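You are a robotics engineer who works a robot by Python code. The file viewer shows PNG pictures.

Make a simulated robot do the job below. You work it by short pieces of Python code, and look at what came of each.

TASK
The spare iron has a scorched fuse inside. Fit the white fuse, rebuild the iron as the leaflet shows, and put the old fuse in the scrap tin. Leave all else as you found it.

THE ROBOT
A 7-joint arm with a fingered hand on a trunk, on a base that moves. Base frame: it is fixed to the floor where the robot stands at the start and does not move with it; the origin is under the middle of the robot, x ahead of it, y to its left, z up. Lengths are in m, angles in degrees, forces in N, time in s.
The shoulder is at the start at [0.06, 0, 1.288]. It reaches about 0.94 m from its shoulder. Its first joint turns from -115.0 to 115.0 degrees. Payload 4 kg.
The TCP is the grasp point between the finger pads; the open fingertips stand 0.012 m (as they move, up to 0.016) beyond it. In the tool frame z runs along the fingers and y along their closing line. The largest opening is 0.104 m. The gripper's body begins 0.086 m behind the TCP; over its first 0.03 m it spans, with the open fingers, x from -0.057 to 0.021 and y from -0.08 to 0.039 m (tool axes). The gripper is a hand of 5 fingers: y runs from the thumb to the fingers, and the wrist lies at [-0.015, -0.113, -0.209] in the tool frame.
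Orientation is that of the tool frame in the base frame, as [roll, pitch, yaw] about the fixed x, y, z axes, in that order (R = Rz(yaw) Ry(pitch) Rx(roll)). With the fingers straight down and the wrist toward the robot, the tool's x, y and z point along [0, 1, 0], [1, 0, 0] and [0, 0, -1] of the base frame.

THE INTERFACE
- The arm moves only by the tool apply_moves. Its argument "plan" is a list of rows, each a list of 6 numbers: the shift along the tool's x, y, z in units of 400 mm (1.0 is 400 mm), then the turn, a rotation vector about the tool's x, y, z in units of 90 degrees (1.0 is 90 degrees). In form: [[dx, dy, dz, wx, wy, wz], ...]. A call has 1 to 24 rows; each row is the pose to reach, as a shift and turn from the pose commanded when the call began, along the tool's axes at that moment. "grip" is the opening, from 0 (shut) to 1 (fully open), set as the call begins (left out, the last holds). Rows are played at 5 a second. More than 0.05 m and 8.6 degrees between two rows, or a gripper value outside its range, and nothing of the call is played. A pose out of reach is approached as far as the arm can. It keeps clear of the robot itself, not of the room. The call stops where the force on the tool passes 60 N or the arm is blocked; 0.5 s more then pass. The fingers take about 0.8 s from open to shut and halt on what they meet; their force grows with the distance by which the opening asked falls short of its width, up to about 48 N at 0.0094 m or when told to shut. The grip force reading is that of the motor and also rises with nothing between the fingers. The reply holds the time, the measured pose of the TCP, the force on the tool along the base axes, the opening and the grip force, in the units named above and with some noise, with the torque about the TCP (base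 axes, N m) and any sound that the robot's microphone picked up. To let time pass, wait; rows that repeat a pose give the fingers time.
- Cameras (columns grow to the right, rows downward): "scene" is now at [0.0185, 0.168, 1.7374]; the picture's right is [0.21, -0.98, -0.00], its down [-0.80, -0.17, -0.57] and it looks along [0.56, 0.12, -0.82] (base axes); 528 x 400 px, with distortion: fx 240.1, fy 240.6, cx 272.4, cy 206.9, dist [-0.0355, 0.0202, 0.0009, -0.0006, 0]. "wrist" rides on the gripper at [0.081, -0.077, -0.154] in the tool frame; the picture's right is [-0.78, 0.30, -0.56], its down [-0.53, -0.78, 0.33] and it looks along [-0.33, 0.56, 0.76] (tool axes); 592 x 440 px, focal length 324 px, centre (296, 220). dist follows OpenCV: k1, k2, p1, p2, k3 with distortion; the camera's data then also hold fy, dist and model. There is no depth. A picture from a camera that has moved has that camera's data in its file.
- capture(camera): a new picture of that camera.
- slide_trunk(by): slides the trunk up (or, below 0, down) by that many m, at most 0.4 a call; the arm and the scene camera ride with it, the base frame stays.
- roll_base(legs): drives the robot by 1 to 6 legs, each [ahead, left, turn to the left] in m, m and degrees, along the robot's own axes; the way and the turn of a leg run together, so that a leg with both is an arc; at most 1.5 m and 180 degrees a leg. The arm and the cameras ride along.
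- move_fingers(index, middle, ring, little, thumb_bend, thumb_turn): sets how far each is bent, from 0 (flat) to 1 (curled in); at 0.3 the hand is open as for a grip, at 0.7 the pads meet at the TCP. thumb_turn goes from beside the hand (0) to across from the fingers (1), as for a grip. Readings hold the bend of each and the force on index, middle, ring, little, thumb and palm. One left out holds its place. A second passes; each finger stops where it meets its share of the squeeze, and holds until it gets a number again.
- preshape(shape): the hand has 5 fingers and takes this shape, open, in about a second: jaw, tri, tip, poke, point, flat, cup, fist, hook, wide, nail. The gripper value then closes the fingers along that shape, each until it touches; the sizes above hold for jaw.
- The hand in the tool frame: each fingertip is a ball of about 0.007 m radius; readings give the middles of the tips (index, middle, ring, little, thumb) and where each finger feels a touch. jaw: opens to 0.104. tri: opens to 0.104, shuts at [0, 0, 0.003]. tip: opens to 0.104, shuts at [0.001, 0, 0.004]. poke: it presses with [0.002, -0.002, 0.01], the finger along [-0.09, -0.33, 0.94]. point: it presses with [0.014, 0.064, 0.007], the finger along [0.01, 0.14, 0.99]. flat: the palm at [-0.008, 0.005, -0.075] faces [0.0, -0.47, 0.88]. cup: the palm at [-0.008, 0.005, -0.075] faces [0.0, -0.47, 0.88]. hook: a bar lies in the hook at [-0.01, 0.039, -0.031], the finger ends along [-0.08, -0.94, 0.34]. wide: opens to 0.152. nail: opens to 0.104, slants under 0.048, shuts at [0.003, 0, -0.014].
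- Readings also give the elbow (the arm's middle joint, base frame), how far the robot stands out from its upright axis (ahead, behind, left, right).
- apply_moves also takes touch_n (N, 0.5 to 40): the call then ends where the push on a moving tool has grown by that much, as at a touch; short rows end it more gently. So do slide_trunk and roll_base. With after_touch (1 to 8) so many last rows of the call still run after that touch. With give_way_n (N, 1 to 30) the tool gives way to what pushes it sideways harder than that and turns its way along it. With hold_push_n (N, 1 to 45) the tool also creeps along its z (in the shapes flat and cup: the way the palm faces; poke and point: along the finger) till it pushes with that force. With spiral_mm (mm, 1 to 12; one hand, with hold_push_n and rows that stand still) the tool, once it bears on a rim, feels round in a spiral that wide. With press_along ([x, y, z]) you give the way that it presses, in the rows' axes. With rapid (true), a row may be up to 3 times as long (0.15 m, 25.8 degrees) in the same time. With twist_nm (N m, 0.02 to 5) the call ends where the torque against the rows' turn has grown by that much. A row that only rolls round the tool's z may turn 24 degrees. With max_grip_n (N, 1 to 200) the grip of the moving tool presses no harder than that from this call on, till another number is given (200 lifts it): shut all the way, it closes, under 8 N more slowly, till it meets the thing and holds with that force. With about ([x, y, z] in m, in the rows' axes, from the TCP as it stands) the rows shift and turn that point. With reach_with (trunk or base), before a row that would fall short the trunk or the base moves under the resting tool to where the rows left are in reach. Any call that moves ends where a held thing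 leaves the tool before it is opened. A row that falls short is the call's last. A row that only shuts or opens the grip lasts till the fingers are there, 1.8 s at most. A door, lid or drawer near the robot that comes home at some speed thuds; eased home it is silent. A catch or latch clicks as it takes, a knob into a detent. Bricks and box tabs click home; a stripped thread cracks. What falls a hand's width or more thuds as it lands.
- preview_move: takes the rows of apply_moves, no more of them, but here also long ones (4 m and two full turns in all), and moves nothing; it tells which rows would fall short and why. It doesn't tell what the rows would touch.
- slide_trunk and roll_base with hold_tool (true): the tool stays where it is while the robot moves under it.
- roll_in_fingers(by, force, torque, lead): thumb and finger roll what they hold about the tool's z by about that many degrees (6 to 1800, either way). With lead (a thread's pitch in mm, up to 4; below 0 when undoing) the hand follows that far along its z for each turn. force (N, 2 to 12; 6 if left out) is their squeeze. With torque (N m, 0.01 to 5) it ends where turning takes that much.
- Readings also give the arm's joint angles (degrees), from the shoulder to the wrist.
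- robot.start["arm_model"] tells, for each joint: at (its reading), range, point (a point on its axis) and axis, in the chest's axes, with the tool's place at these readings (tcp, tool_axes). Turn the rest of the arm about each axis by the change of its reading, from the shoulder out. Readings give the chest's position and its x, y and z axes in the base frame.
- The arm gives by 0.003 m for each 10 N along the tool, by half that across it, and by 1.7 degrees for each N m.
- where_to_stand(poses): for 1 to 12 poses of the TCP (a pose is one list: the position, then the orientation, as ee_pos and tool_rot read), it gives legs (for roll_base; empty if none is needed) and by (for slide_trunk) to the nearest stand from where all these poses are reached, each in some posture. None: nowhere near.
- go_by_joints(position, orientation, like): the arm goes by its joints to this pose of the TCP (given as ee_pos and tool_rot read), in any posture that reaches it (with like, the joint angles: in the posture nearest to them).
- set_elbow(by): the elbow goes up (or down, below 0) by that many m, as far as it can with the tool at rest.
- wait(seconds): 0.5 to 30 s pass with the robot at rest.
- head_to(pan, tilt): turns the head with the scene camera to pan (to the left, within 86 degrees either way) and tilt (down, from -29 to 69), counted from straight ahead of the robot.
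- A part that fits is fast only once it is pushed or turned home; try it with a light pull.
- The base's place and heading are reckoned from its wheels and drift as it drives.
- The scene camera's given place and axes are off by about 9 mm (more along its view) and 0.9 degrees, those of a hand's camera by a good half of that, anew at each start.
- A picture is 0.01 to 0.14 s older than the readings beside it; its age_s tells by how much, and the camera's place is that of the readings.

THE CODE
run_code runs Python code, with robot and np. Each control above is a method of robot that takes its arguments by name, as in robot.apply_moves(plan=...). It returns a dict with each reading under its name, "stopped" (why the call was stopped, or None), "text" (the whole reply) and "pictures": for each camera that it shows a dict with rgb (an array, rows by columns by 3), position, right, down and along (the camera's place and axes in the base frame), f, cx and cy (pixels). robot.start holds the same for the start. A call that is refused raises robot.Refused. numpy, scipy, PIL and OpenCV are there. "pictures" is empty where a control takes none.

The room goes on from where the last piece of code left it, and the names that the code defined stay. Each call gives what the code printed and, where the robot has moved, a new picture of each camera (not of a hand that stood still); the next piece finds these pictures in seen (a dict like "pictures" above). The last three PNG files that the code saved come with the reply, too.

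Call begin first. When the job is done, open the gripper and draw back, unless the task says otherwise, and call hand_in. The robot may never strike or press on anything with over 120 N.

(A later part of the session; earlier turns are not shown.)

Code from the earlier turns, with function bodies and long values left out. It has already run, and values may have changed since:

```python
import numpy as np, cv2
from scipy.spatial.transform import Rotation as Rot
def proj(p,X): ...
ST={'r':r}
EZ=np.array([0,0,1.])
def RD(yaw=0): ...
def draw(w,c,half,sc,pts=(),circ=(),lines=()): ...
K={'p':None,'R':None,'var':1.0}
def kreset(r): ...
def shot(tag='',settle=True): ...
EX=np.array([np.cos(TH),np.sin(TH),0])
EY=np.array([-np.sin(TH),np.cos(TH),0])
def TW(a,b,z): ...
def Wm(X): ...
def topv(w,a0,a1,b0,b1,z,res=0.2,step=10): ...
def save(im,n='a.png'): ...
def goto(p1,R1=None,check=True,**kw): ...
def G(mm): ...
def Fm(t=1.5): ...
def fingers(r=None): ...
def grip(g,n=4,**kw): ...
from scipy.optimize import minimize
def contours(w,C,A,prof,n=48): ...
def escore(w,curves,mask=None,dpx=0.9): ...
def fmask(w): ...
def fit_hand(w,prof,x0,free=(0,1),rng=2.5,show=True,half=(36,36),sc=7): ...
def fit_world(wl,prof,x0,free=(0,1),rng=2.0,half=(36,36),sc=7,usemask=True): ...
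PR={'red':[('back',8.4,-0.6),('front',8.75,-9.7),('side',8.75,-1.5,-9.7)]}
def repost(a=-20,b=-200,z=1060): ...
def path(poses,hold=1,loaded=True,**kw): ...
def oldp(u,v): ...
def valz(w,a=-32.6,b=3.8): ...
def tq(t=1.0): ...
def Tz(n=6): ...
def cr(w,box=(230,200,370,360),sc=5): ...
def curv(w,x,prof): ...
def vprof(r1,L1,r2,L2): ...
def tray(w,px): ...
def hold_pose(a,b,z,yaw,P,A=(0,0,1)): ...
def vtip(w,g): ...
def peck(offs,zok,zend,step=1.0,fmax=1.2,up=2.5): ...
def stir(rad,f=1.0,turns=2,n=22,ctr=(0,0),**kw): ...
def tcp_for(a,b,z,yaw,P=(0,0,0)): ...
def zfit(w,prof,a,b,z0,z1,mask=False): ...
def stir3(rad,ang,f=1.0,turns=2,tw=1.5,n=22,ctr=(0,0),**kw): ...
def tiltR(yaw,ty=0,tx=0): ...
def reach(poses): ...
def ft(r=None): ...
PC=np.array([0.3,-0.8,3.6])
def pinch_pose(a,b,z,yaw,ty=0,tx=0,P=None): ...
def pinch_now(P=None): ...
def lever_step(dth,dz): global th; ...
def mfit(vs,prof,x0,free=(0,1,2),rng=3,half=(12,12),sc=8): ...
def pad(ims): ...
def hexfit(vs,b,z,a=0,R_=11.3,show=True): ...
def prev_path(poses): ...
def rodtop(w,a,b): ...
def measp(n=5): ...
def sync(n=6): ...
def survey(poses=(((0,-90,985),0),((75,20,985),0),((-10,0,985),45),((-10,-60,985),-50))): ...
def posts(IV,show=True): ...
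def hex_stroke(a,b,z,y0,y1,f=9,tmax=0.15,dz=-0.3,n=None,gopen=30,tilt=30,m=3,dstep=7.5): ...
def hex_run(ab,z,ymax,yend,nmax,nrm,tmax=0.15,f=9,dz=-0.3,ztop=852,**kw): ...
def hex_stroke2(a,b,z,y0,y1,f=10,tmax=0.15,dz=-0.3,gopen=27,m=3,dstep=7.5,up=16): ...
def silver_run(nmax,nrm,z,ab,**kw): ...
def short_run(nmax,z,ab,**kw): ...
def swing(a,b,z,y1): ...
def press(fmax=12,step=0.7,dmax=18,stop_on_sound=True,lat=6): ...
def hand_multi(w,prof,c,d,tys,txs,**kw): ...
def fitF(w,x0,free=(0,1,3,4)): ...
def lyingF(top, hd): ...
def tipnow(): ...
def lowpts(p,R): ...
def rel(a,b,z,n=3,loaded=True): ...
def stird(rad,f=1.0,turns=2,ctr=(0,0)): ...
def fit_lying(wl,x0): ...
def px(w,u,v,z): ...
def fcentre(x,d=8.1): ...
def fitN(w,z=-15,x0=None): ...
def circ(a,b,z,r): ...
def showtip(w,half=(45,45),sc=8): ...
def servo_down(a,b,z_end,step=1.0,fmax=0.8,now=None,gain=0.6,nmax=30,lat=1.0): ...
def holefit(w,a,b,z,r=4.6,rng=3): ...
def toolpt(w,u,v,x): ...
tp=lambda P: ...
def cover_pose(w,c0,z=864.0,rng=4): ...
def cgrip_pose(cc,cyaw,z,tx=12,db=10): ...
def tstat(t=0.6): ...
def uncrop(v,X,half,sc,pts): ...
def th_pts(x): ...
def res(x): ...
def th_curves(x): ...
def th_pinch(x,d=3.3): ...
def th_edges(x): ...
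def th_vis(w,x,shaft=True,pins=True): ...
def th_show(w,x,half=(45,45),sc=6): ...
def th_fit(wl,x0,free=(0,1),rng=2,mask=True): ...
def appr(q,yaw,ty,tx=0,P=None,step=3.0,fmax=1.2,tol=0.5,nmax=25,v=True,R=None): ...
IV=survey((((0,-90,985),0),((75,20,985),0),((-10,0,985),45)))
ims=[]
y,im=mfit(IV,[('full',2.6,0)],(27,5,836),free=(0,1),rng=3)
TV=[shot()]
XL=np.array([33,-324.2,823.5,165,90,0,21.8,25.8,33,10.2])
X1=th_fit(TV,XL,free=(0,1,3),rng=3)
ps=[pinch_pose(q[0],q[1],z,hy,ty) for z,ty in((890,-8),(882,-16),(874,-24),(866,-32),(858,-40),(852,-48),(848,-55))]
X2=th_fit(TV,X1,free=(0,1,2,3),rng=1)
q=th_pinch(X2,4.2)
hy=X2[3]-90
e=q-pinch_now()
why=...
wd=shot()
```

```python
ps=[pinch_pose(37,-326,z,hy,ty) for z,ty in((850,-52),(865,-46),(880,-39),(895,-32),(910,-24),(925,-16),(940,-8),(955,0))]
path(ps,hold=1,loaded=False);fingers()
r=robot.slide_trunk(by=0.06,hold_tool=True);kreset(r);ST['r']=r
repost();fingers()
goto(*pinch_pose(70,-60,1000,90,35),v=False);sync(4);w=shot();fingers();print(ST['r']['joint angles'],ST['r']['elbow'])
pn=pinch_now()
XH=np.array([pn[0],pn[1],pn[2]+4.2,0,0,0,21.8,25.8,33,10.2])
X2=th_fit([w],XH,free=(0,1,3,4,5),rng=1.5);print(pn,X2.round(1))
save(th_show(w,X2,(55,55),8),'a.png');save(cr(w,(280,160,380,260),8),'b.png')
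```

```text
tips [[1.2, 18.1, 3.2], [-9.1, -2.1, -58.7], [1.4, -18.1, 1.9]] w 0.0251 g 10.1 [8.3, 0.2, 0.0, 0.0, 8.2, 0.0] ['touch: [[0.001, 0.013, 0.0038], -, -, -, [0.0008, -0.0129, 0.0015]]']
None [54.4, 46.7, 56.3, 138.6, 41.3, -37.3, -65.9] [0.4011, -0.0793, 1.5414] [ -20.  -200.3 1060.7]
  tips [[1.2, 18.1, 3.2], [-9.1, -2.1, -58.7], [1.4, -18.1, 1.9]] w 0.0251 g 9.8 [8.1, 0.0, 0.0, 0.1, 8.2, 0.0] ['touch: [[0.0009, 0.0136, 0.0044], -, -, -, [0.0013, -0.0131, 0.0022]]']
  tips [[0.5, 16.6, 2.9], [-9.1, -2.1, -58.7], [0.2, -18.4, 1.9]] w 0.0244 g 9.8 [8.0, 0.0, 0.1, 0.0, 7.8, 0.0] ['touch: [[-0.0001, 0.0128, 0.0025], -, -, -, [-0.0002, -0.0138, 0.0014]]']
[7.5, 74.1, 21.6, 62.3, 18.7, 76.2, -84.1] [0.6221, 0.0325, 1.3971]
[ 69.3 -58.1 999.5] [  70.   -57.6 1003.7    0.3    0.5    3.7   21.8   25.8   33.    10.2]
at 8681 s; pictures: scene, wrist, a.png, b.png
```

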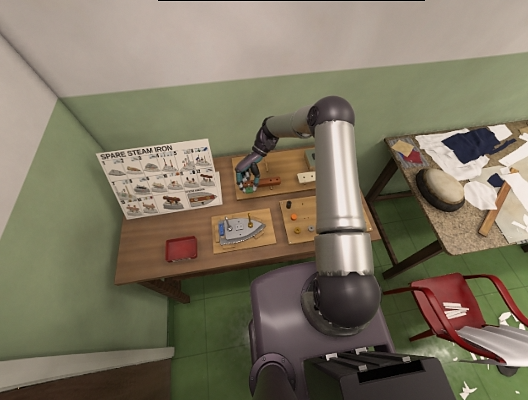

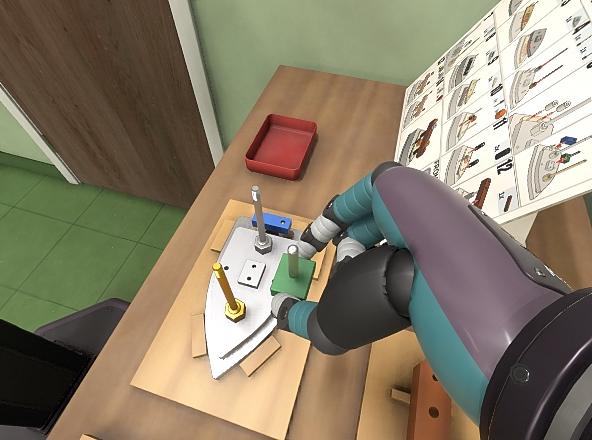

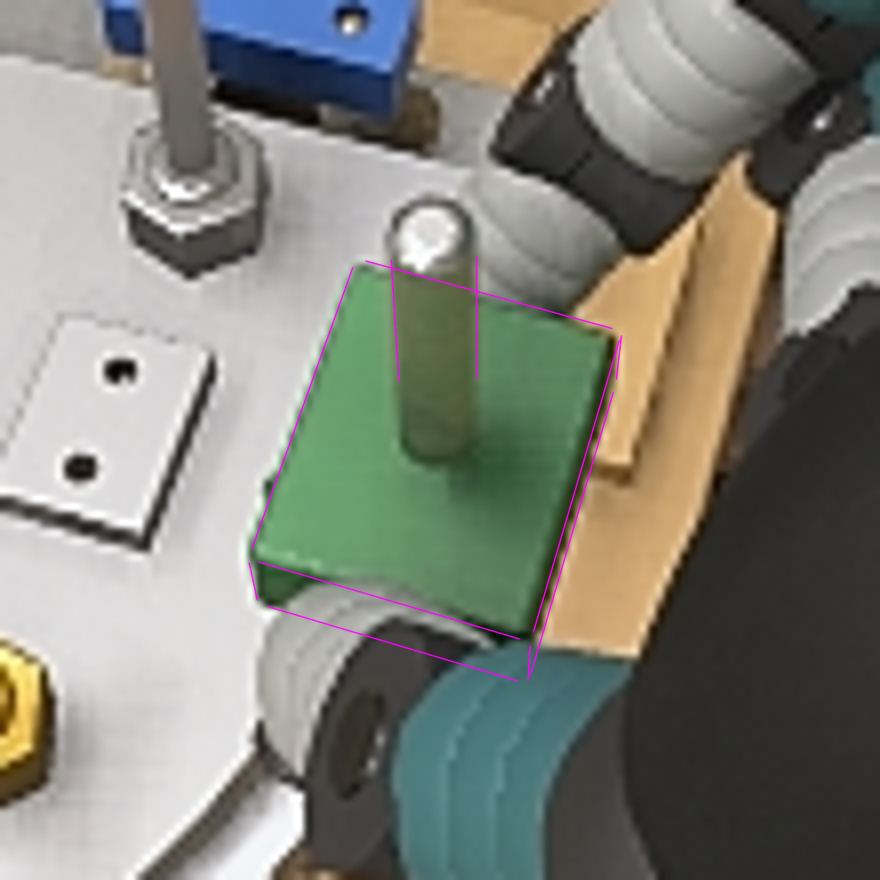

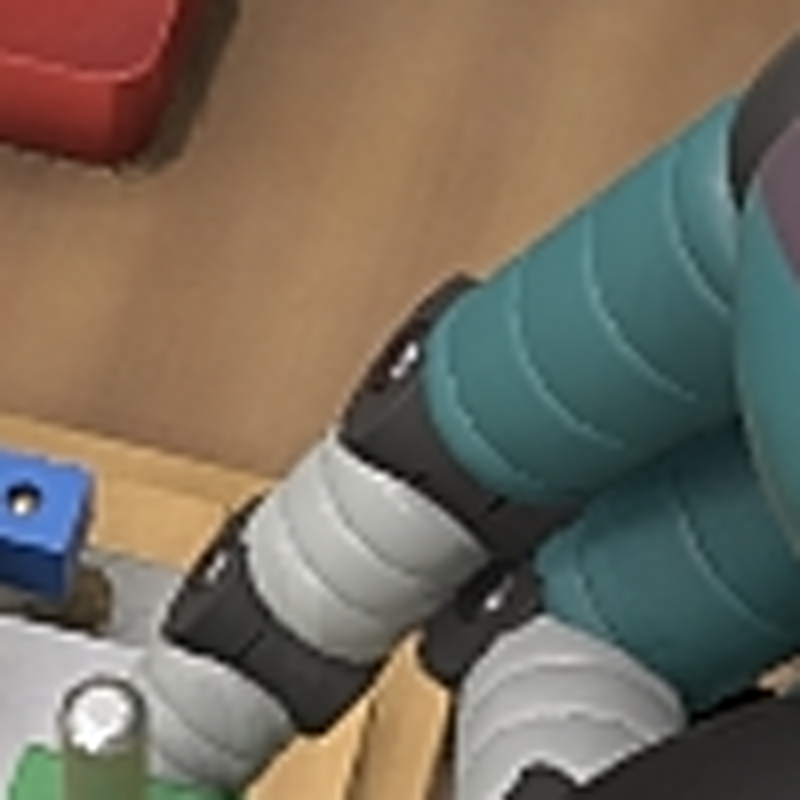

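```python
Rr=tiltR(90,35)
for nm,uv,xs,hw in(('DIP',(306.4,230.4),(8,9,10),7.5),('PIP',(330.1,204.2),(11,13,15),8.5)):
    for x_ in xs:
        P=toolpt(w,*uv,x_);c_=P-[hw,0,0];d=Rr@(c_-PC);print(nm,P,np.round([d@EX,d@EY,d[2]],1))
# thermostat pose in the tool
def th_to_tool(w,x):
    R,o,*_=th_edges(x);Rw=np.column_stack([EX,EY,EZ])@R
    return w['tR'].T@(TW(*o)-w['tp'])*1000,w['tR'].T@Rw
def th_from_tool(p,Rt,Pt,Rth):
    Rw=np.column_stack([EX,EY,EZ]).T@Rt@Rth;return np.r_[Wm(p+Rt@Pt/1000),Rot.from_matrix(Rw).as_euler('ZYX',degrees=True),21.8,25.8,33.7,10.2]
Pth,Rth=th_to_tool(w,X2);PIN=Pth+Rth@[0,0,-16.7];print(Pth,PIN)
goto(*pinch_pose(40,3,985,90,35,P=PIN),v=False)
goto(*pinch_pose(40,3,865,90,35,P=PIN),v=False,step=0.012,touch_n=4);print(ST['r']['stopped'],sync(4),pinch_now(PIN),Fm(0.5))
w=shot();save(w['rgb'],'a.png')
```

```text
DIP [ 8.  27.4 -7.6] [ 6.3 28.2  9.3]
DIP [ 9.  26.  -9.6] [ 6.6 26.8 11.5]
DIP [ 10.   24.6 -11.6] [ 6.9 25.4 13.7]
PIP [ 11.   35.5 -31.6] [18.4 36.3 30.1]
PIP [ 13.   32.4 -35.1] [18.8 33.2 34.1]
PIP [ 15.   29.2 -38.6] [19.1 30.  38.1]
[ 2.2431 -0.3135 -0.2132] [-7.2884  0.7746 13.4564]
None [ 0.5 -0.9 -0.6] [ 40.9   1.3 863.9] [-0.08 -0.13 -0.27]
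at 8691 s; pictures: scene, wrist, a.png
```

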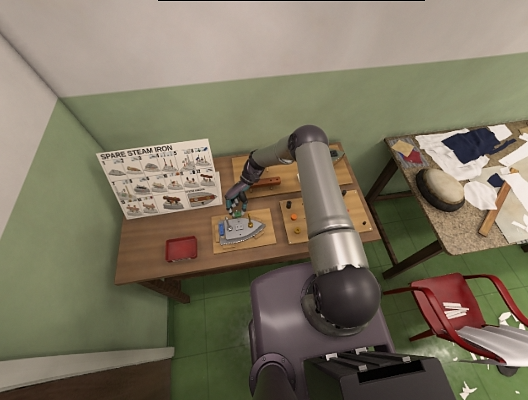

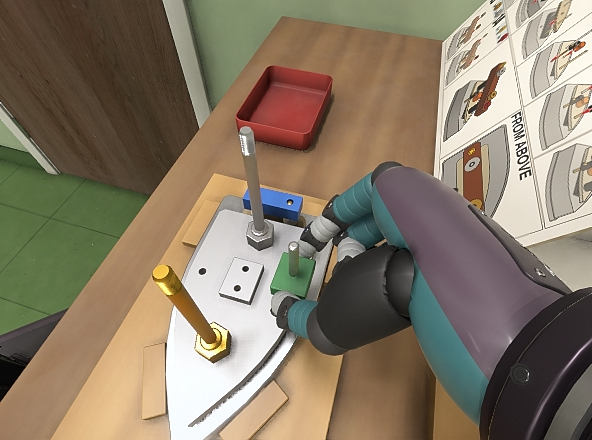

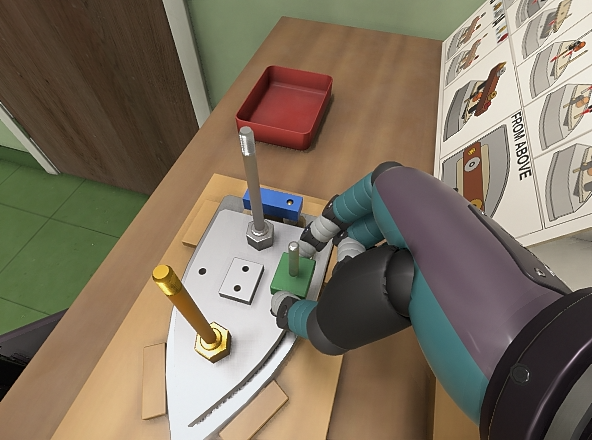

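```python
T3=np.column_stack([EX,EY,EZ])
def th_refit(w,Pth,Rth,free=(0,1,3,4,5)):
    x0=th_from_tool(w['tp'],w['tR'],Pth,Rth);m=fmask(w);x=x0.copy();free=list(free)
    def cur(x):
        R,o,*_=th_edges(x);A=T3@R[:,2]
        return th_vis(w,x,pins=False)+contours(w,TW(*o)+A*0.0333,A,[('back',2.6,-0.6),('full',1.9,0.3)])
    def f(v):
        y=x.copy();y[free]=v;return -escore(w,cur(y),m)
    sc_=np.array([.4,.4,.4,2,2,2])[free]
    o=minimize(f,x[free],method='Nelder-Mead',options=dict(initial_simplex=np.vstack([x[free],x[free]+np.diag(sc_)]),xatol=0.03,fatol=0.02));x[free]=o.x
    return x,draw(w,proj(w,TW(*x[:3])),(55,55),6,lines=[(proj(w,Q),(255,0,255)) for Q in cur(x)])
x_,im=th_refit(w,Pth,Rth);print(x_.round(1));Pth,Rth=th_to_tool(w,x_);PIN=Pth+Rth@[0,0,-16.7];print(Pth,PIN)
def th_R(yaw=0,pitch=0,roll=0): return T3@Rot.from_euler('ZYX',[yaw,pitch,roll],degrees=True).as_matrix()@Rth.T
def at(P,q,R): return TW(*q)-R@np.array(P)/1000,R
goto(*at(PIN,(24,3,850),th_R(0.5,0,1)),v=False,step=0.005,touch_n=3);sync(4);print(pinch_now(PIN),Fm(0.5))
w=shot();x_,im=th_refit(w,Pth,Rth);print(x_.round(1))
hh=[fit_world(w,[('full',2.3,0)],(1.2,b0,843.5),half=(14,14),sc=8) for b0 in(11,-5)];print([h[0] for h in hh])
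save(im,'a.png');save(np.hstack([h[1] for h in hh]),'b.png')
```

```text
[ 40.6   1.3 880.6   0.7  -0.3   1.   21.8  25.8  33.7  10.2]
[ 2.502   0.6583 -0.0868] [-7.1224  1.0354 13.5557]
[ 23.9   3.4 851.1] [ 0.42 -0.08 -0.28]
[ 23.7   3.1 867.8   1.1  -0.2   2.2  21.8  25.8  33.7  10.2]
[array([ -0.27,  11.92, 843.5 ]), array([ -0. ,  -4.1, 843.5])]
at 8696 s; pictures: scene, wrist, a.png, b.png
```

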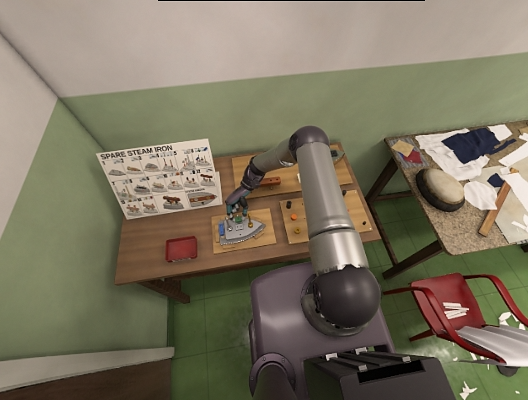

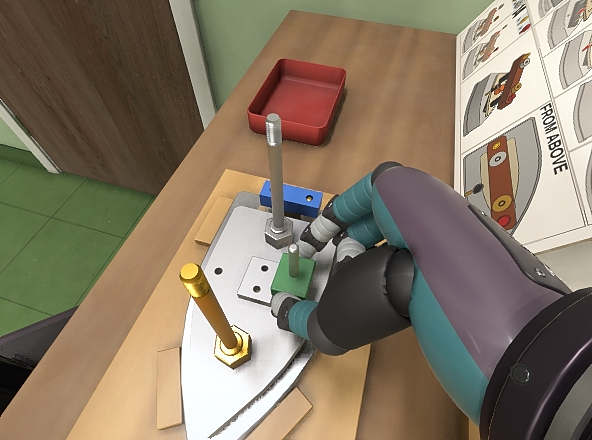

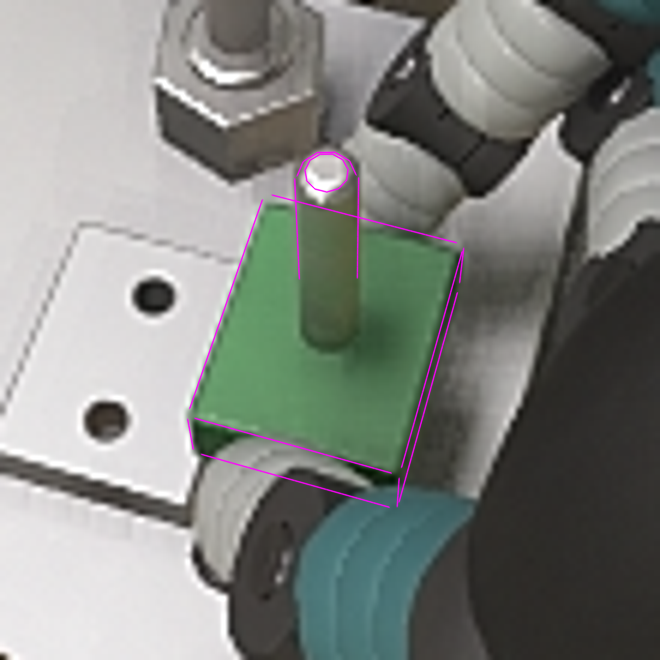

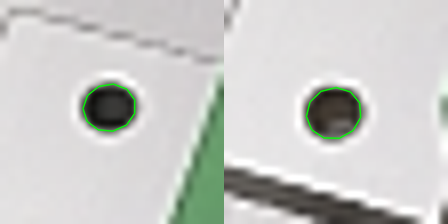

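```python
Pth,Rth=th_to_tool(w,x_);PIN=Pth+Rth@[0,0,-16.7];Rg=th_R(1,0,0.5)
goto(*at(PIN,(8,3.9,848),Rg),v=False,step=0.004,touch_n=2);print(ST['r']['stopped']);sync(3)
why=appr((-0.15,3.9,846),0,0,P=PIN,R=Rg,step=3,tol=0.4)
if why=='there':
    print(servo_down(-0.15,3.9,837.5,step=0.9,fmax=1.2,now=lambda:pinch_now(PIN),lat=1.5))
fingers();w=shot();x_,im=th_refit(w,Pth,Rth);print(x_.round(1));save(im,'a.png')
```

```text
None
  appr there [  4.7   3.5 847. ][-0.3  0.1 -0.1] [  1.7   4.  846.6][-0.4 -0.  -0.2] [ -0.2   3.9 845.9][ 0.2  0.1 -0.3]
   [  0.2   4.2 845.6] [-0.07 -0.05 -0.55] 
   [ -0.3   3.9 844.2] [-0.58 -0.04 -0.19] 
   [ -0.6   3.5 843.7] [-0.03  0.02  0.14] 
   [ -0.1   3.7 841.8] [ 0.12  0.35 -0.57] 
   [ -0.5   3.4 841.3] [ 0.11  0.28 -0.16] 
   [  0.6   4.7 840.8] [-0.06  0.18 -0.2 ] 
   [  0.1   3.5 839.3] [ 0.17 -0.09 -0.35] 
   [ -0.1   3.2 838.3] [ 0.25 -0.15  0.37] 
   [  0.    5.5 837.5] [ 0.02 -0.31  0.18] 
end
  tips [[0.5, 17.2, 3.8], [-9.1, -2.1, -58.7], [1.2, -17.6, 2.3]] w 0.0236 g 10.4 [8.2, 0.0, 0.1, 0.0, 8.6, 0.0] ['touch: [[0.0011, 0.0122, 0.0042], -, -, -, [0.0012, -0.0131, 0.0022]]']
[ -0.6   4.9 854.2  -0.5   0.1  -0.   21.8  25.8  33.7  10.2]
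at 8733 s; pictures: scene, wrist, a.png
```

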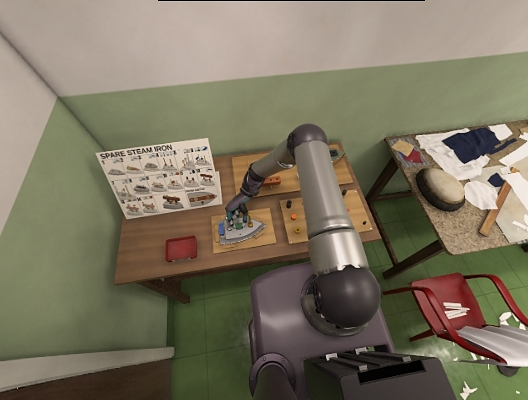

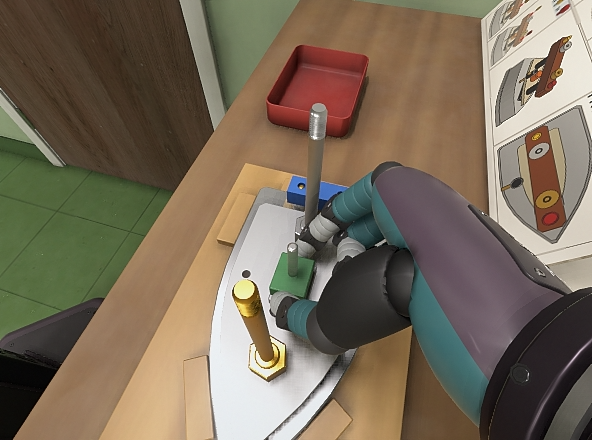

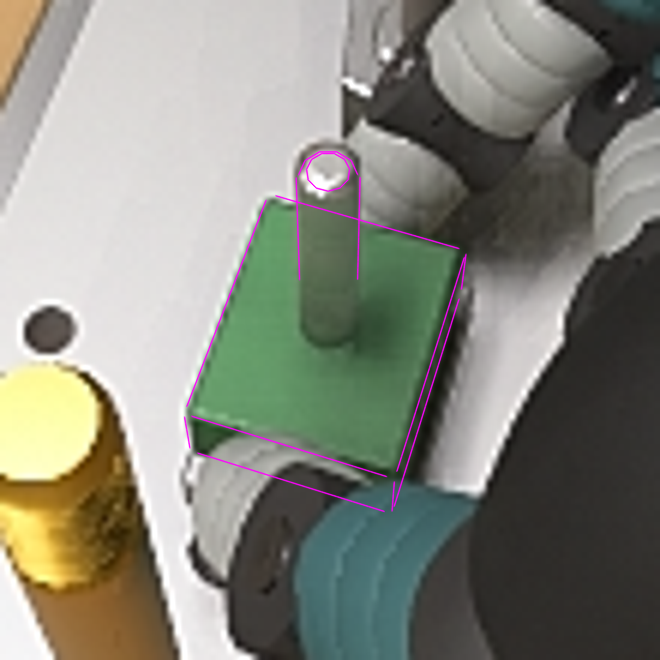

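```python
rel(0,-0.8,0)
F,snd=press(fmax=7,step=0.6,dmax=6);sync(3);print(pinch_now(PIN));fingers()
w=shot();x_,im=th_refit(w,Pth,Rth);print(x_.round(1));save(im,'a.png')
```

```text
press 852.1:(0.5,1.0,2.0) 851.5:(0.9,0.5,2.3) 850.9:(1.6,0.4,4.0)['heard: snap']
[  0.    4.8 837.5]
  tips [[1.1, 17.3, 4.4], [-9.1, -2.1, -58.7], [1.2, -17.6, 2.3]] w 0.0239 g 10.0 [9.6, 0.1, 0.0, 0.1, 9.0, 0.0] ['touch: [[0.0009, 0.0132, 0.0038], -, -, -, [0.0006, -0.0131, 0.0013]]']
[ -0.6   4.2 854.2   0.    0.7   1.6  21.8  25.8  33.7  10.2]
at 8740 s; pictures: scene, wrist, a.png
```

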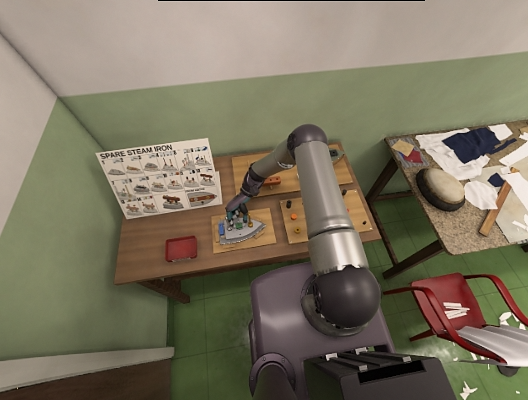

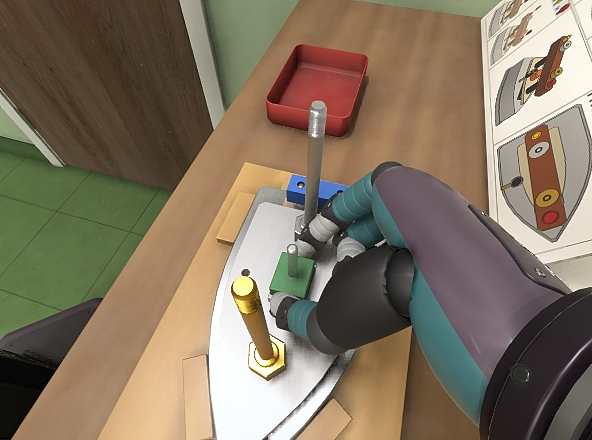

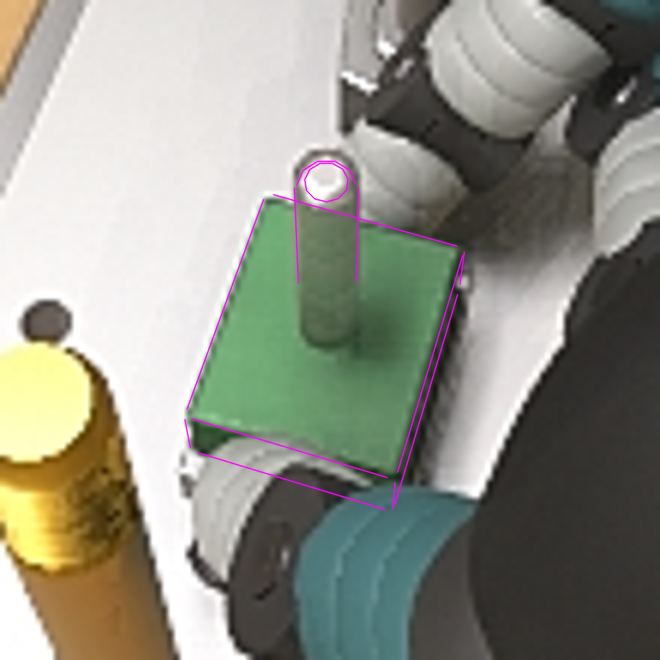

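```python
rel(-0.3,-0.2,1.2);print(Fm(0.5))
grip(G(33),n=5);fingers();print(Fm(0.5))
rel(0,0,5,loaded=False);print(Fm(0.5));rel(6,0,8,loaded=False);print(Fm(0.5))
goto(K['p']+(EX*35+EZ*25)/1000,None,v=False,step=0.008,touch_n=3);print(ST['r']['stopped'])
goto(*pinch_pose(45,3,985,90,35),v=False,step=0.02)
goto(*pinch_pose(60,3,985,90,10),v=False);sync(4);IV=[shot()]
goto(*pinch_pose(60,10,900,90,14),v=False,step=0.015,touch_n=3);print(ST['r']['stopped']);sync(4);IV.append(shot())
for v in IV:
    print(th_fit([v],[0,4,853.9,0,0,0,21.8,25.8,33.7,10.2],free=(0,1,3)).round(1),fit_world(v,[('full',2.6,0)],(26.5,4,836))[0])
save(np.hstack([draw(v,proj(v,TW(10,4,850)),(60,60),5) for v in IV]),'a.png')
```

```text
[2.55 1.41 0.94]
  tips [[1.1, 20.5, 4.3], [-9.1, -2.1, -58.7], [0.2, -21.7, 1.9]] w 0.0312 g 0.0 [2.5, 0.1, 0.0, 0.0, 0.0, 0.1] ['touch: [[-0.0018, 0.0306, 0.0007], -, -, -, -]']
[-0.83 -1.51  1.71]
[ 0.63 -1.27  0.06]
[ 0.21 -0.22  0.24]
None
None
[  0.7   2.8 853.9   0.9   0.    0.   21.8  25.8  33.7  10.2] [ 27.29   2.8  836.  ]
[  0.6   4.  853.9   0.5   0.    0.   21.8  25.8  33.7  10.2] [ 27.69   3.84 836.  ]
at 8760 s; pictures: scene, wrist, a.png
```

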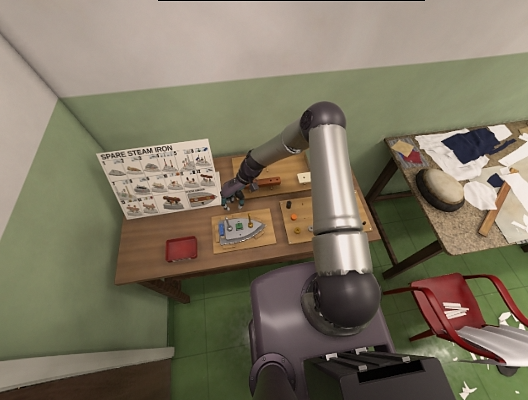

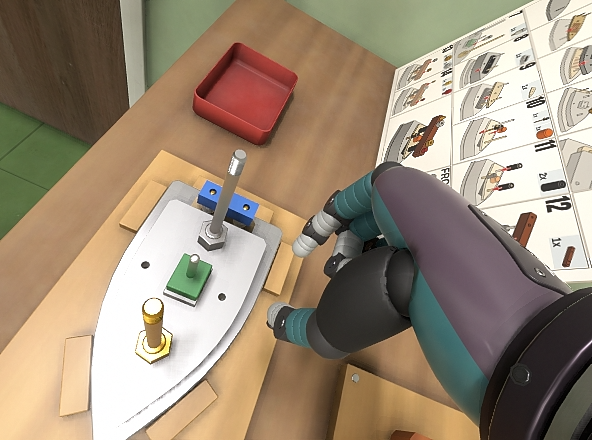

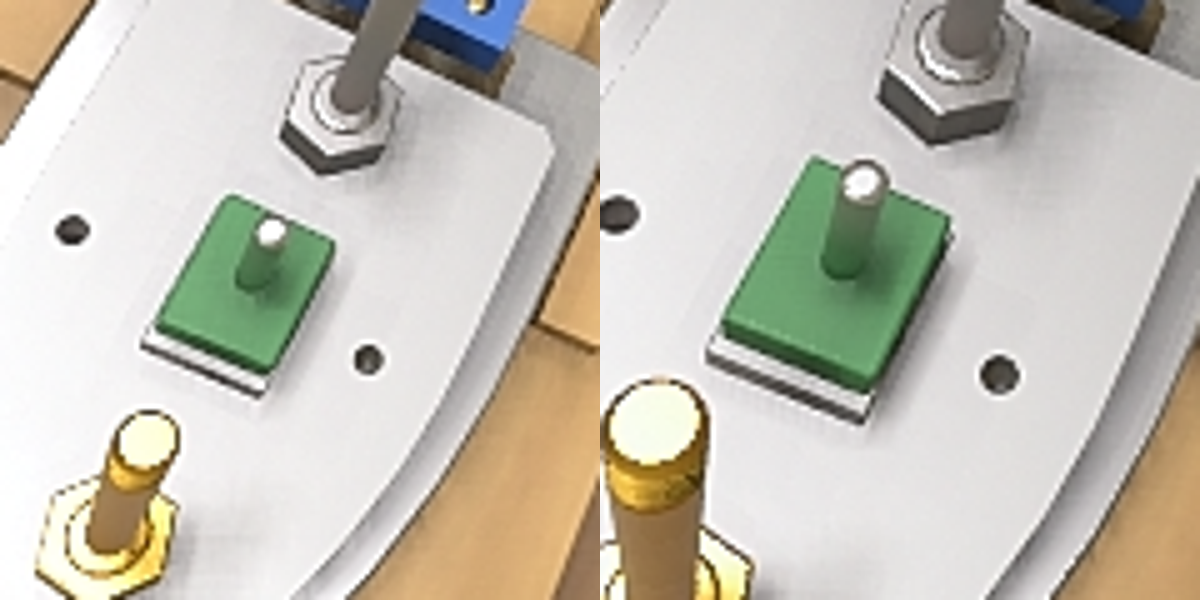

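```python
goto(*pinch_pose(60,3,1000,90,10),v=False,step=0.02)
grip(G(24),n=3)
goto(*pinch_pose(60,-300,1000,45,10),v=False)
goto(*pinch_pose(95,-440,915,0,0),v=False);sync(4);UV=[shot()]
goto(*pinch_pose(100,-420,910,80,10),v=False);sync(4);UV.append(shot())
goto(*pinch_pose(76.5,-413.5,886,45,15),v=False,step=0.01);sync(4);UV.append(shot());print(ST['r']['joint angles'])
PR['fuseS']=[('full',5.6,-0.4),('side',5.9,-4,-14),('front',5.9,-15.3)]
y,im=fit_world(UV,PR['fuseS'],(76.5,-413,864.6),free=(0,1,2),rng=3,half=(28,28));print(y)
for v in UV: print(fit_world(v,PR['fuseS'],y,rng=1.5)[0])
save(im,'a.png')
```

```text
[46.2, 79.7, 15.0, 65.8, 29.1, 51.6, -104.6]
[  79.83 -412.77  864.18]
[  79.63 -412.71  864.18]
[  79.63 -412.83  864.18]
[  80.65 -412.52  864.18]
at 8781 s; pictures: scene, wrist, a.png
```

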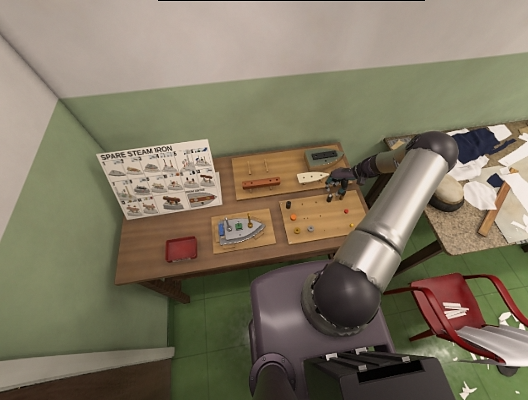

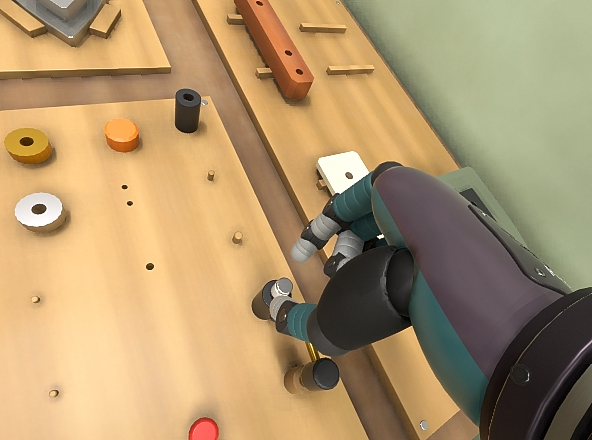

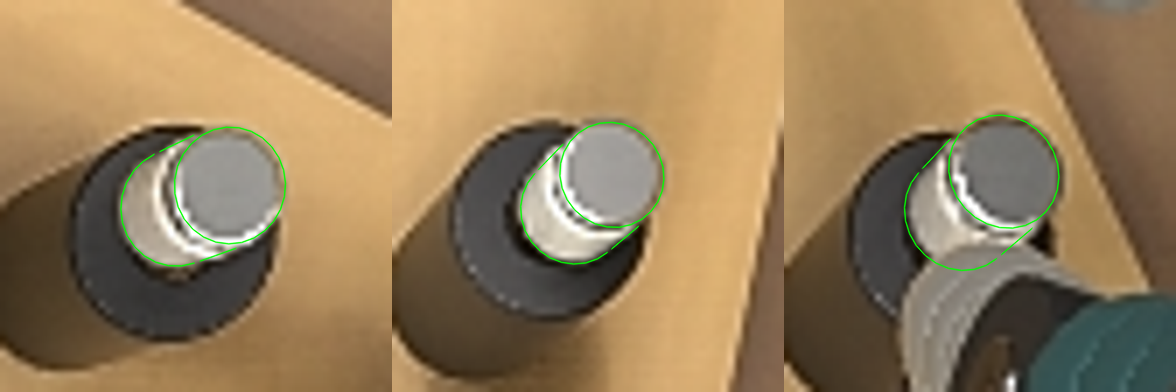

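```python
fingers()
why=appr((80.5,-412.6,858.3),45,15,step=5,tol=0.4)
for i in range(3):
    sync(4);w=shot();y,im=fit_world(w,PR['fuseS'],(80.5,-412.6,864.2),rng=2,half=(36,36))
    tips=np.array(ST['r']['fingertips'])*1000;mid=(tips[0]+tips[4])/2
    loc=w['tR'].T@(TW(y[0],y[1],pinch_now()[2])-w['tp'])*1000;print(y,'fuse axis in tool',loc.round(1),'tips mid',mid.round(1))
    e=loc[:2]-[0.4,-0.6]
    if abs(e[0])<0.45 and abs(e[1])<1.0: break
    d=w['tR']@np.r_[e,0];rel(d@EX,d@EY,0,loaded=False)
save(im,'a.png')
```

```text
tips [[0.3, 19.0, 4.4], [-10.0, -4.0, -45.8], [0.1, -20.3, 3.7]] w 0.0267 g 0.0 [0.1, 0.1, 0.0, 0.0, 0.0, 0.0] []
  appr there [  79.2 -412.5  869.9][-0.  -0.2  0. ] [  78.7 -412.1  864.7][-0.5 -0.3 -0.2] [  80.5 -412.6  860. ][-0.2 -0.1  0.4] [  79.7 -412.9  859.1][-0.1 -0.   0.1] [  80.9 -412.3  859.1][-0.   0.  -0.3] [  80.9 -412.4  858.3][ 0.2 -0.1 -0.2]
[  79.83 -412.56  864.2 ] fuse axis in tool [ 0.9 -1.7  3.7] tips mid [ 0.2 -0.6  4.1]
[  78.18 -412.48  864.2 ] fuse axis in tool [ 1.2 -0.7  3.8] tips mid [ 0.2 -0.6  4.1]
[  78.92 -412.83  864.2 ] fuse axis in tool [-0.1  0.1  3.5] tips mid [ 0.2 -0.6  4.1]
at 8811 s; pictures: scene, wrist, a.png
```

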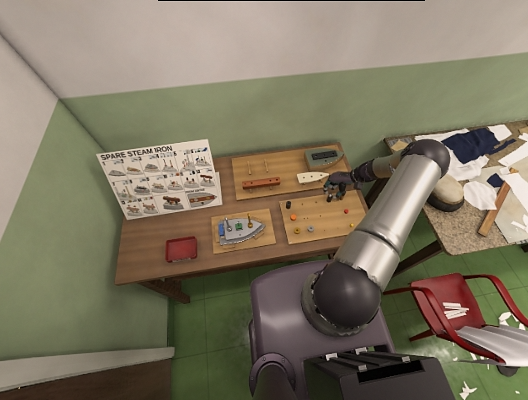

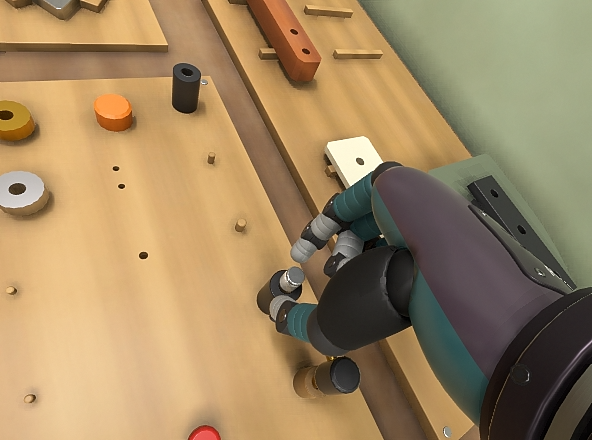

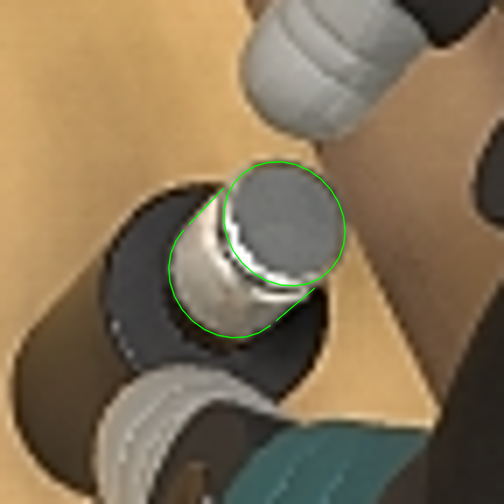

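```python
for i in range(4):
    sync(4);w=shot();y,im=fit_world(w,PR['fuseS'],(79.5,-412.6,864.2),rng=2,half=(36,36))
    loc=w['tR'].T@(TW(y[0],y[1],pinch_now()[2])-w['tp'])*1000;print(y,loc.round(1),pinch_now())
    e=loc[:2]-[0.4,-0.6]
    if abs(e[0])<0.5 and abs(e[1])<1.2: break
    if i<3: d=w['tR']@np.r_[e*0.7,0];rel(d@EX,d@EY,0,loaded=False)
grip(G(3),n=8,max_grip_n=7);fingers();print(Fm(0.6))
rel(0,0,3);print(Fm(0.5));rel(0,0,8,loaded=False);rel(0,0,14,loaded=False);sync(3);fingers()
w=shot();XF,im=fit_hand(w,PR['fuseS'],(2,-0.6,-2,-15,0),free=(0,1,3,4),rng=1.5);print(XF);save(im,'a.png')
```

```text
[  80.18 -412.54  864.2 ] [ 0.5 -0.7  3.6] [  80.2 -412.7  857.8]
  tips [[1.0, 10.8, 4.9], [-8.2, -2.4, -59.1], [0.0, -11.2, 3.0]] w 0.0086 g 7.4 [6.0, 0.1, 0.0, 0.0, 6.2, 0.1] ['touch: [[0.0013, 0.0074, 0.0042], -, -, -, [0.0001, -0.0048, 0.0029]]']
[ 0.12 -0.06  0.15]
[-0.25  0.36  0.08]
  tips [[1.0, 10.8, 4.9], [-8.2, -2.4, -59.1], [0.0, -11.2, 3.0]] w 0.0088 g 6.7 [5.9, 0.0, 0.0, 0.0, 6.2, 0.0] ['touch: [[0.0002, 0.0061, 0.0043], -, -, -, [0.0, -0.0052, 0.003]]']
[  1.61   2.39  -2.   -19.08   0.62]
at 8822 s; pictures: scene, wrist, a.png
```

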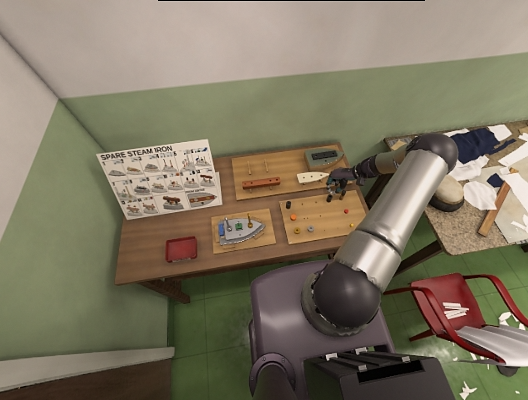

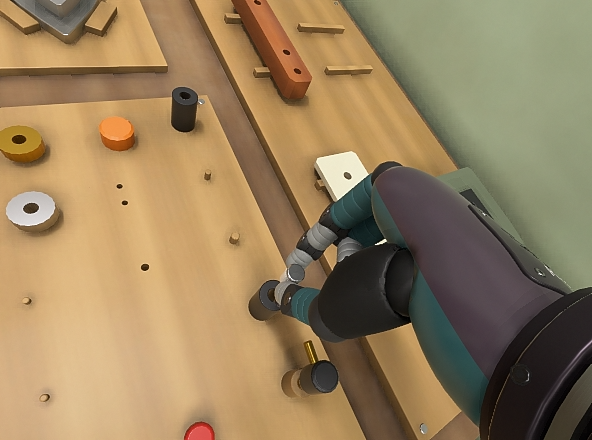

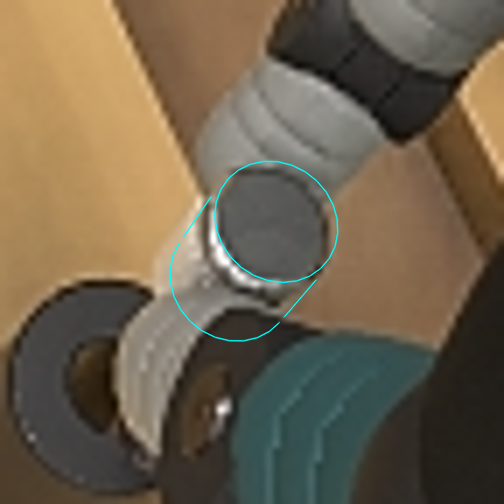

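```python
goto(*pinch_pose(30,-390,900,45,15),v=False,step=0.015);sync(3);fingers();w=shot()
def fuse_cur(w,x):
    A=w['tR']@Rot.from_rotvec([x[4],x[3],0],degrees=True).apply([0,0,-1]);C=w['tp']+w['tR']@np.array(x[:3])/1000
    return contours(w,C,A,[('full',5.6,-0.4),('side',5.9,-4,-14),('front',5.9,-15.3)]),C,A
def fuse_fit(w,x0,free=(0,1)):
    x=np.array(x0,float);free=list(free)
    S=lambda x:escore(w,fuse_cur(w,x)[0][:1])
    best=max((S(x+[dx,dy,0,0,0]),dx,dy) for dx in np.arange(-1.5,1.6,.3) for dy in np.arange(-1.5,1.6,.3));x[:2]+=best[1:]
    o=minimize(lambda v:-S(np.r_[v,x[2:]]),x[:2],method='Nelder-Mead',options=dict(xatol=0.02,fatol=0.01));x[:2]=o.x
    return x
def fuse_show(w,x,half=(28,28),sc=12):
    c_,C,A=fuse_cur(w,x);return draw(w,proj(w,C-A*0.008),half,sc,lines=[(proj(w,Q),(0,255,255)) for Q in c_])
XF=fuse_fit(w,(2.1,0.3,-2.5,-15,0));print(XF.round(2))
save(np.hstack([fuse_show(w,XF),draw(w,proj(w,fuse_cur(w,XF)[1]-fuse_cur(w,XF)[2]*0.008),(28,28),12)]),'a.png')
```

```text
tips [[1.0, 10.8, 4.9], [-8.2, -2.4, -59.1], [0.0, -11.2, 3.0]] w 0.0088 g 7.0 [6.0, 0.0, 0.0, 0.0, 6.1, 0.0] ['touch: [[0.001, 0.007, 0.0037], -, -, -, [-0.0004, -0.0042, 0.0031]]']
[  2.35   1.03  -2.5  -15.     0.  ]
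at 8825 s; pictures: scene, wrist, a.png
```

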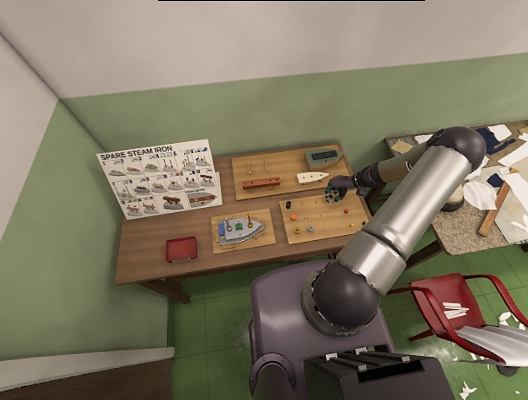

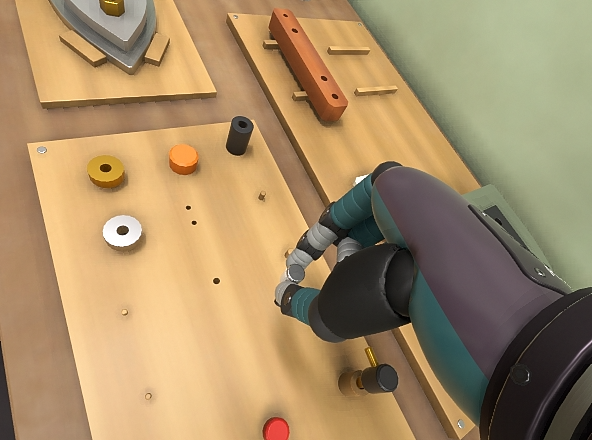

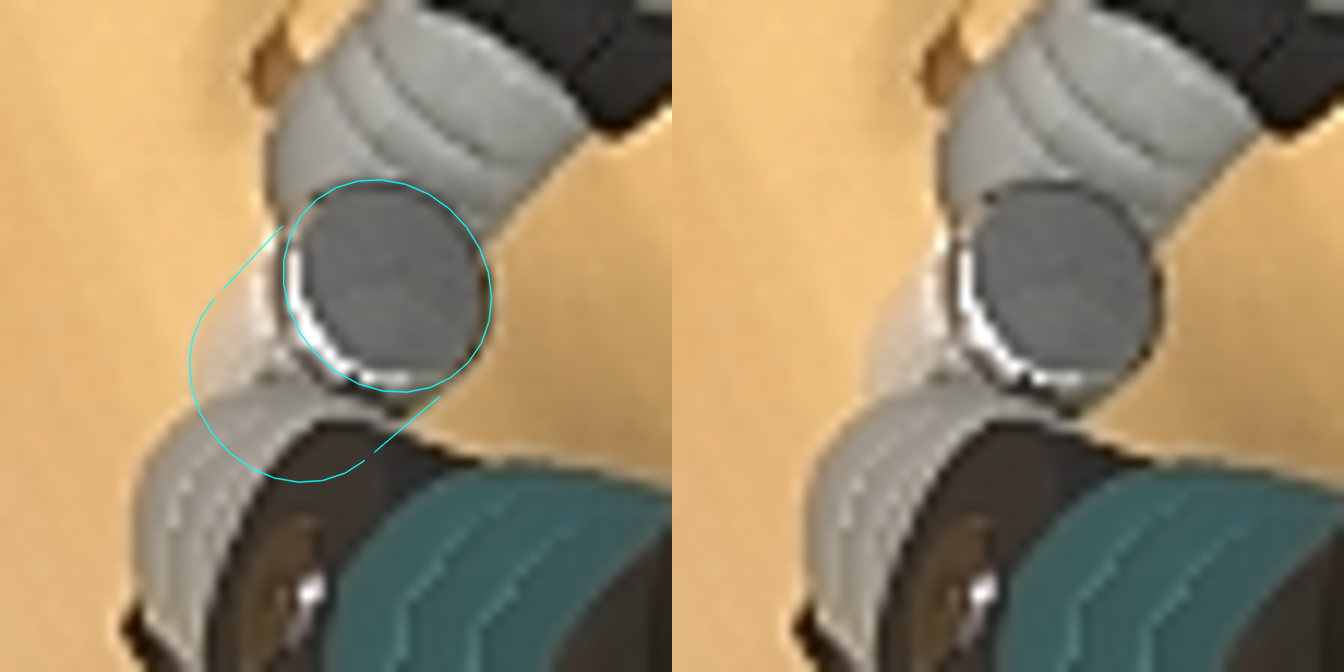

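```python
A=Rot.from_rotvec([XF[4],XF[3],0],degrees=True).apply([0,0,-1]);FT=XF[:3]-A*24;print(FT)
goto(*pinch_pose(40,-300,985,45,15,P=FT),v=False,step=0.025)
goto(*pinch_pose(55,3,985,90,15,P=FT),v=False,step=0.025);fingers()
goto(*pinch_pose(45,3.5,862,90,15,P=FT),v=False,step=0.012,touch_n=3);print(ST['r']['stopped'])
S_=[]
for q in((42,3.5,846),(39,5,843)):
    goto(*pinch_pose(*q,90,15,P=FT),v=False,step=0.004,touch_n=2);sync(5);w=shot()
    y,im=fit_world(w,[('full',2.6,0)],(27.5,3.5,836),half=(40,40),sc=8);S_.append(y);print(y,pinch_now(FT),Fm(0.5),fuse_fit(w,XF).round(2))
save(im,'a.png');fingers()
```

```text
[-3.8646  1.0344 20.6822]
  tips [[1.0, 10.8, 4.9], [-8.2, -2.4, -59.1], [0.0, -11.2, 3.0]] w 0.0089 g 7.2 [5.9, 0.0, 0.0, 0.0, 6.0, 0.1] ['touch: [[0.0009, 0.0062, 0.0041], -, -, -, [0.0002, -0.0045, 0.0027]]']
None
[ 27.46   3.37 836.  ] [ 42.4   3.  845.5] [ 0.15 -0.2  -0.15] [  1.66   2.12  -2.5  -15.     0.  ]
[ 27.22   3.19 836.  ] [ 38.1   4.9 843.2] [-0.1   0.11  0.  ] [  1.86   1.28  -2.5  -15.     0.  ]
  tips [[1.2, 10.0, 3.0], [-8.2, -2.4, -59.1], [1.8, -12.6, 3.2]] w 0.0079 g 7.2 [5.7, 0.0, 0.1, 0.0, 5.8, 0.1] ['touch: [[0.0024, 0.0056, 0.0048], -, -, -, [-0.0004, -0.0051, 0.0029]]']
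at 8846 s; pictures: scene, wrist, a.png
```

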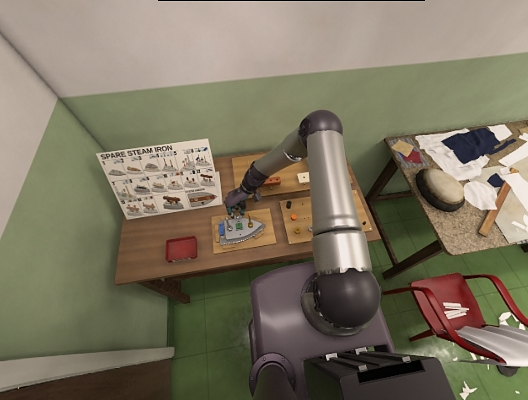

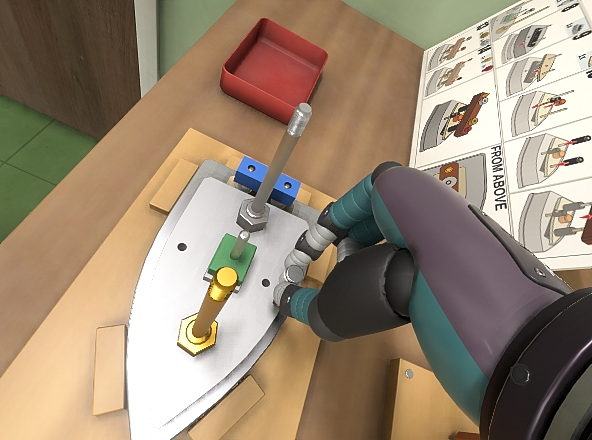

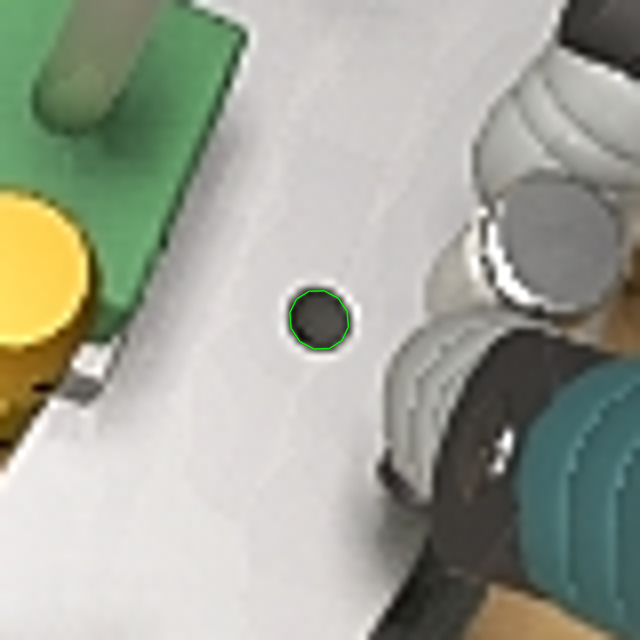

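```python
XF2=np.array([2.0,1.1,-2.5,-15,0]);im0=fuse_show(w,XF2)
FT=XF2[:3]-A*24
why=appr((27.3,3.3,838.5),90,15,P=FT,step=4,tol=0.4)
if why=='there':
    print(servo_down(27.3,3.3,828.5,step=0.9,fmax=1.2,now=lambda:pinch_now(FT),lat=1.2))
fingers();w=shot();x_=fuse_fit(w,XF2);print(x_.round(2));save(np.hstack([im0,fuse_show(w,x_)]),'a.png')
```

```text
appr there [ 30.2   4.  839.8][-0.4 -0.  -0.3] [ 29.6   4.2 838.4][ 0.1 -0.4 -0.3] [ 27.3   2.9 839.4][ 0.2 -0.4  0.4] [ 25.4   2.1 838.1][-0.2  0.1 -0.1] [ 29.1   3.7 838.4][ 0.1 -0.1 -0.2] [ 27.    3.  838.4][-0.   0.3 -0.2]
   [ 27.5   4.1 837.3] [-0.14  0.21 -0.05] 
   [ 26.3   2.9 837. ] [ 0.02  0.   -0.1 ] 
   [ 26.    3.2 835.7] [-0.4   0.01 -0.1 ] 
   [ 26.6   3.9 835.1] [0.05 0.31 0.32] 
   [ 27.7   3.1 834.4] [-0.39  0.43  1.48] 
force
  tips [[1.0, 11.1, 3.2], [-8.2, -2.4, -59.1], [0.0, -10.9, 3.5]] w 0.0078 g 6.7 [6.5, 0.0, 0.1, 0.0, 6.1, 0.0] ['touch: [[0.0008, 0.0066, 0.0034], -, -, -, [0.0003, -0.0053, 0.0025]]']
[  1.78   0.92  -2.5  -15.     0.  ]
at 8880 s; pictures: scene, wrist, a.png
```

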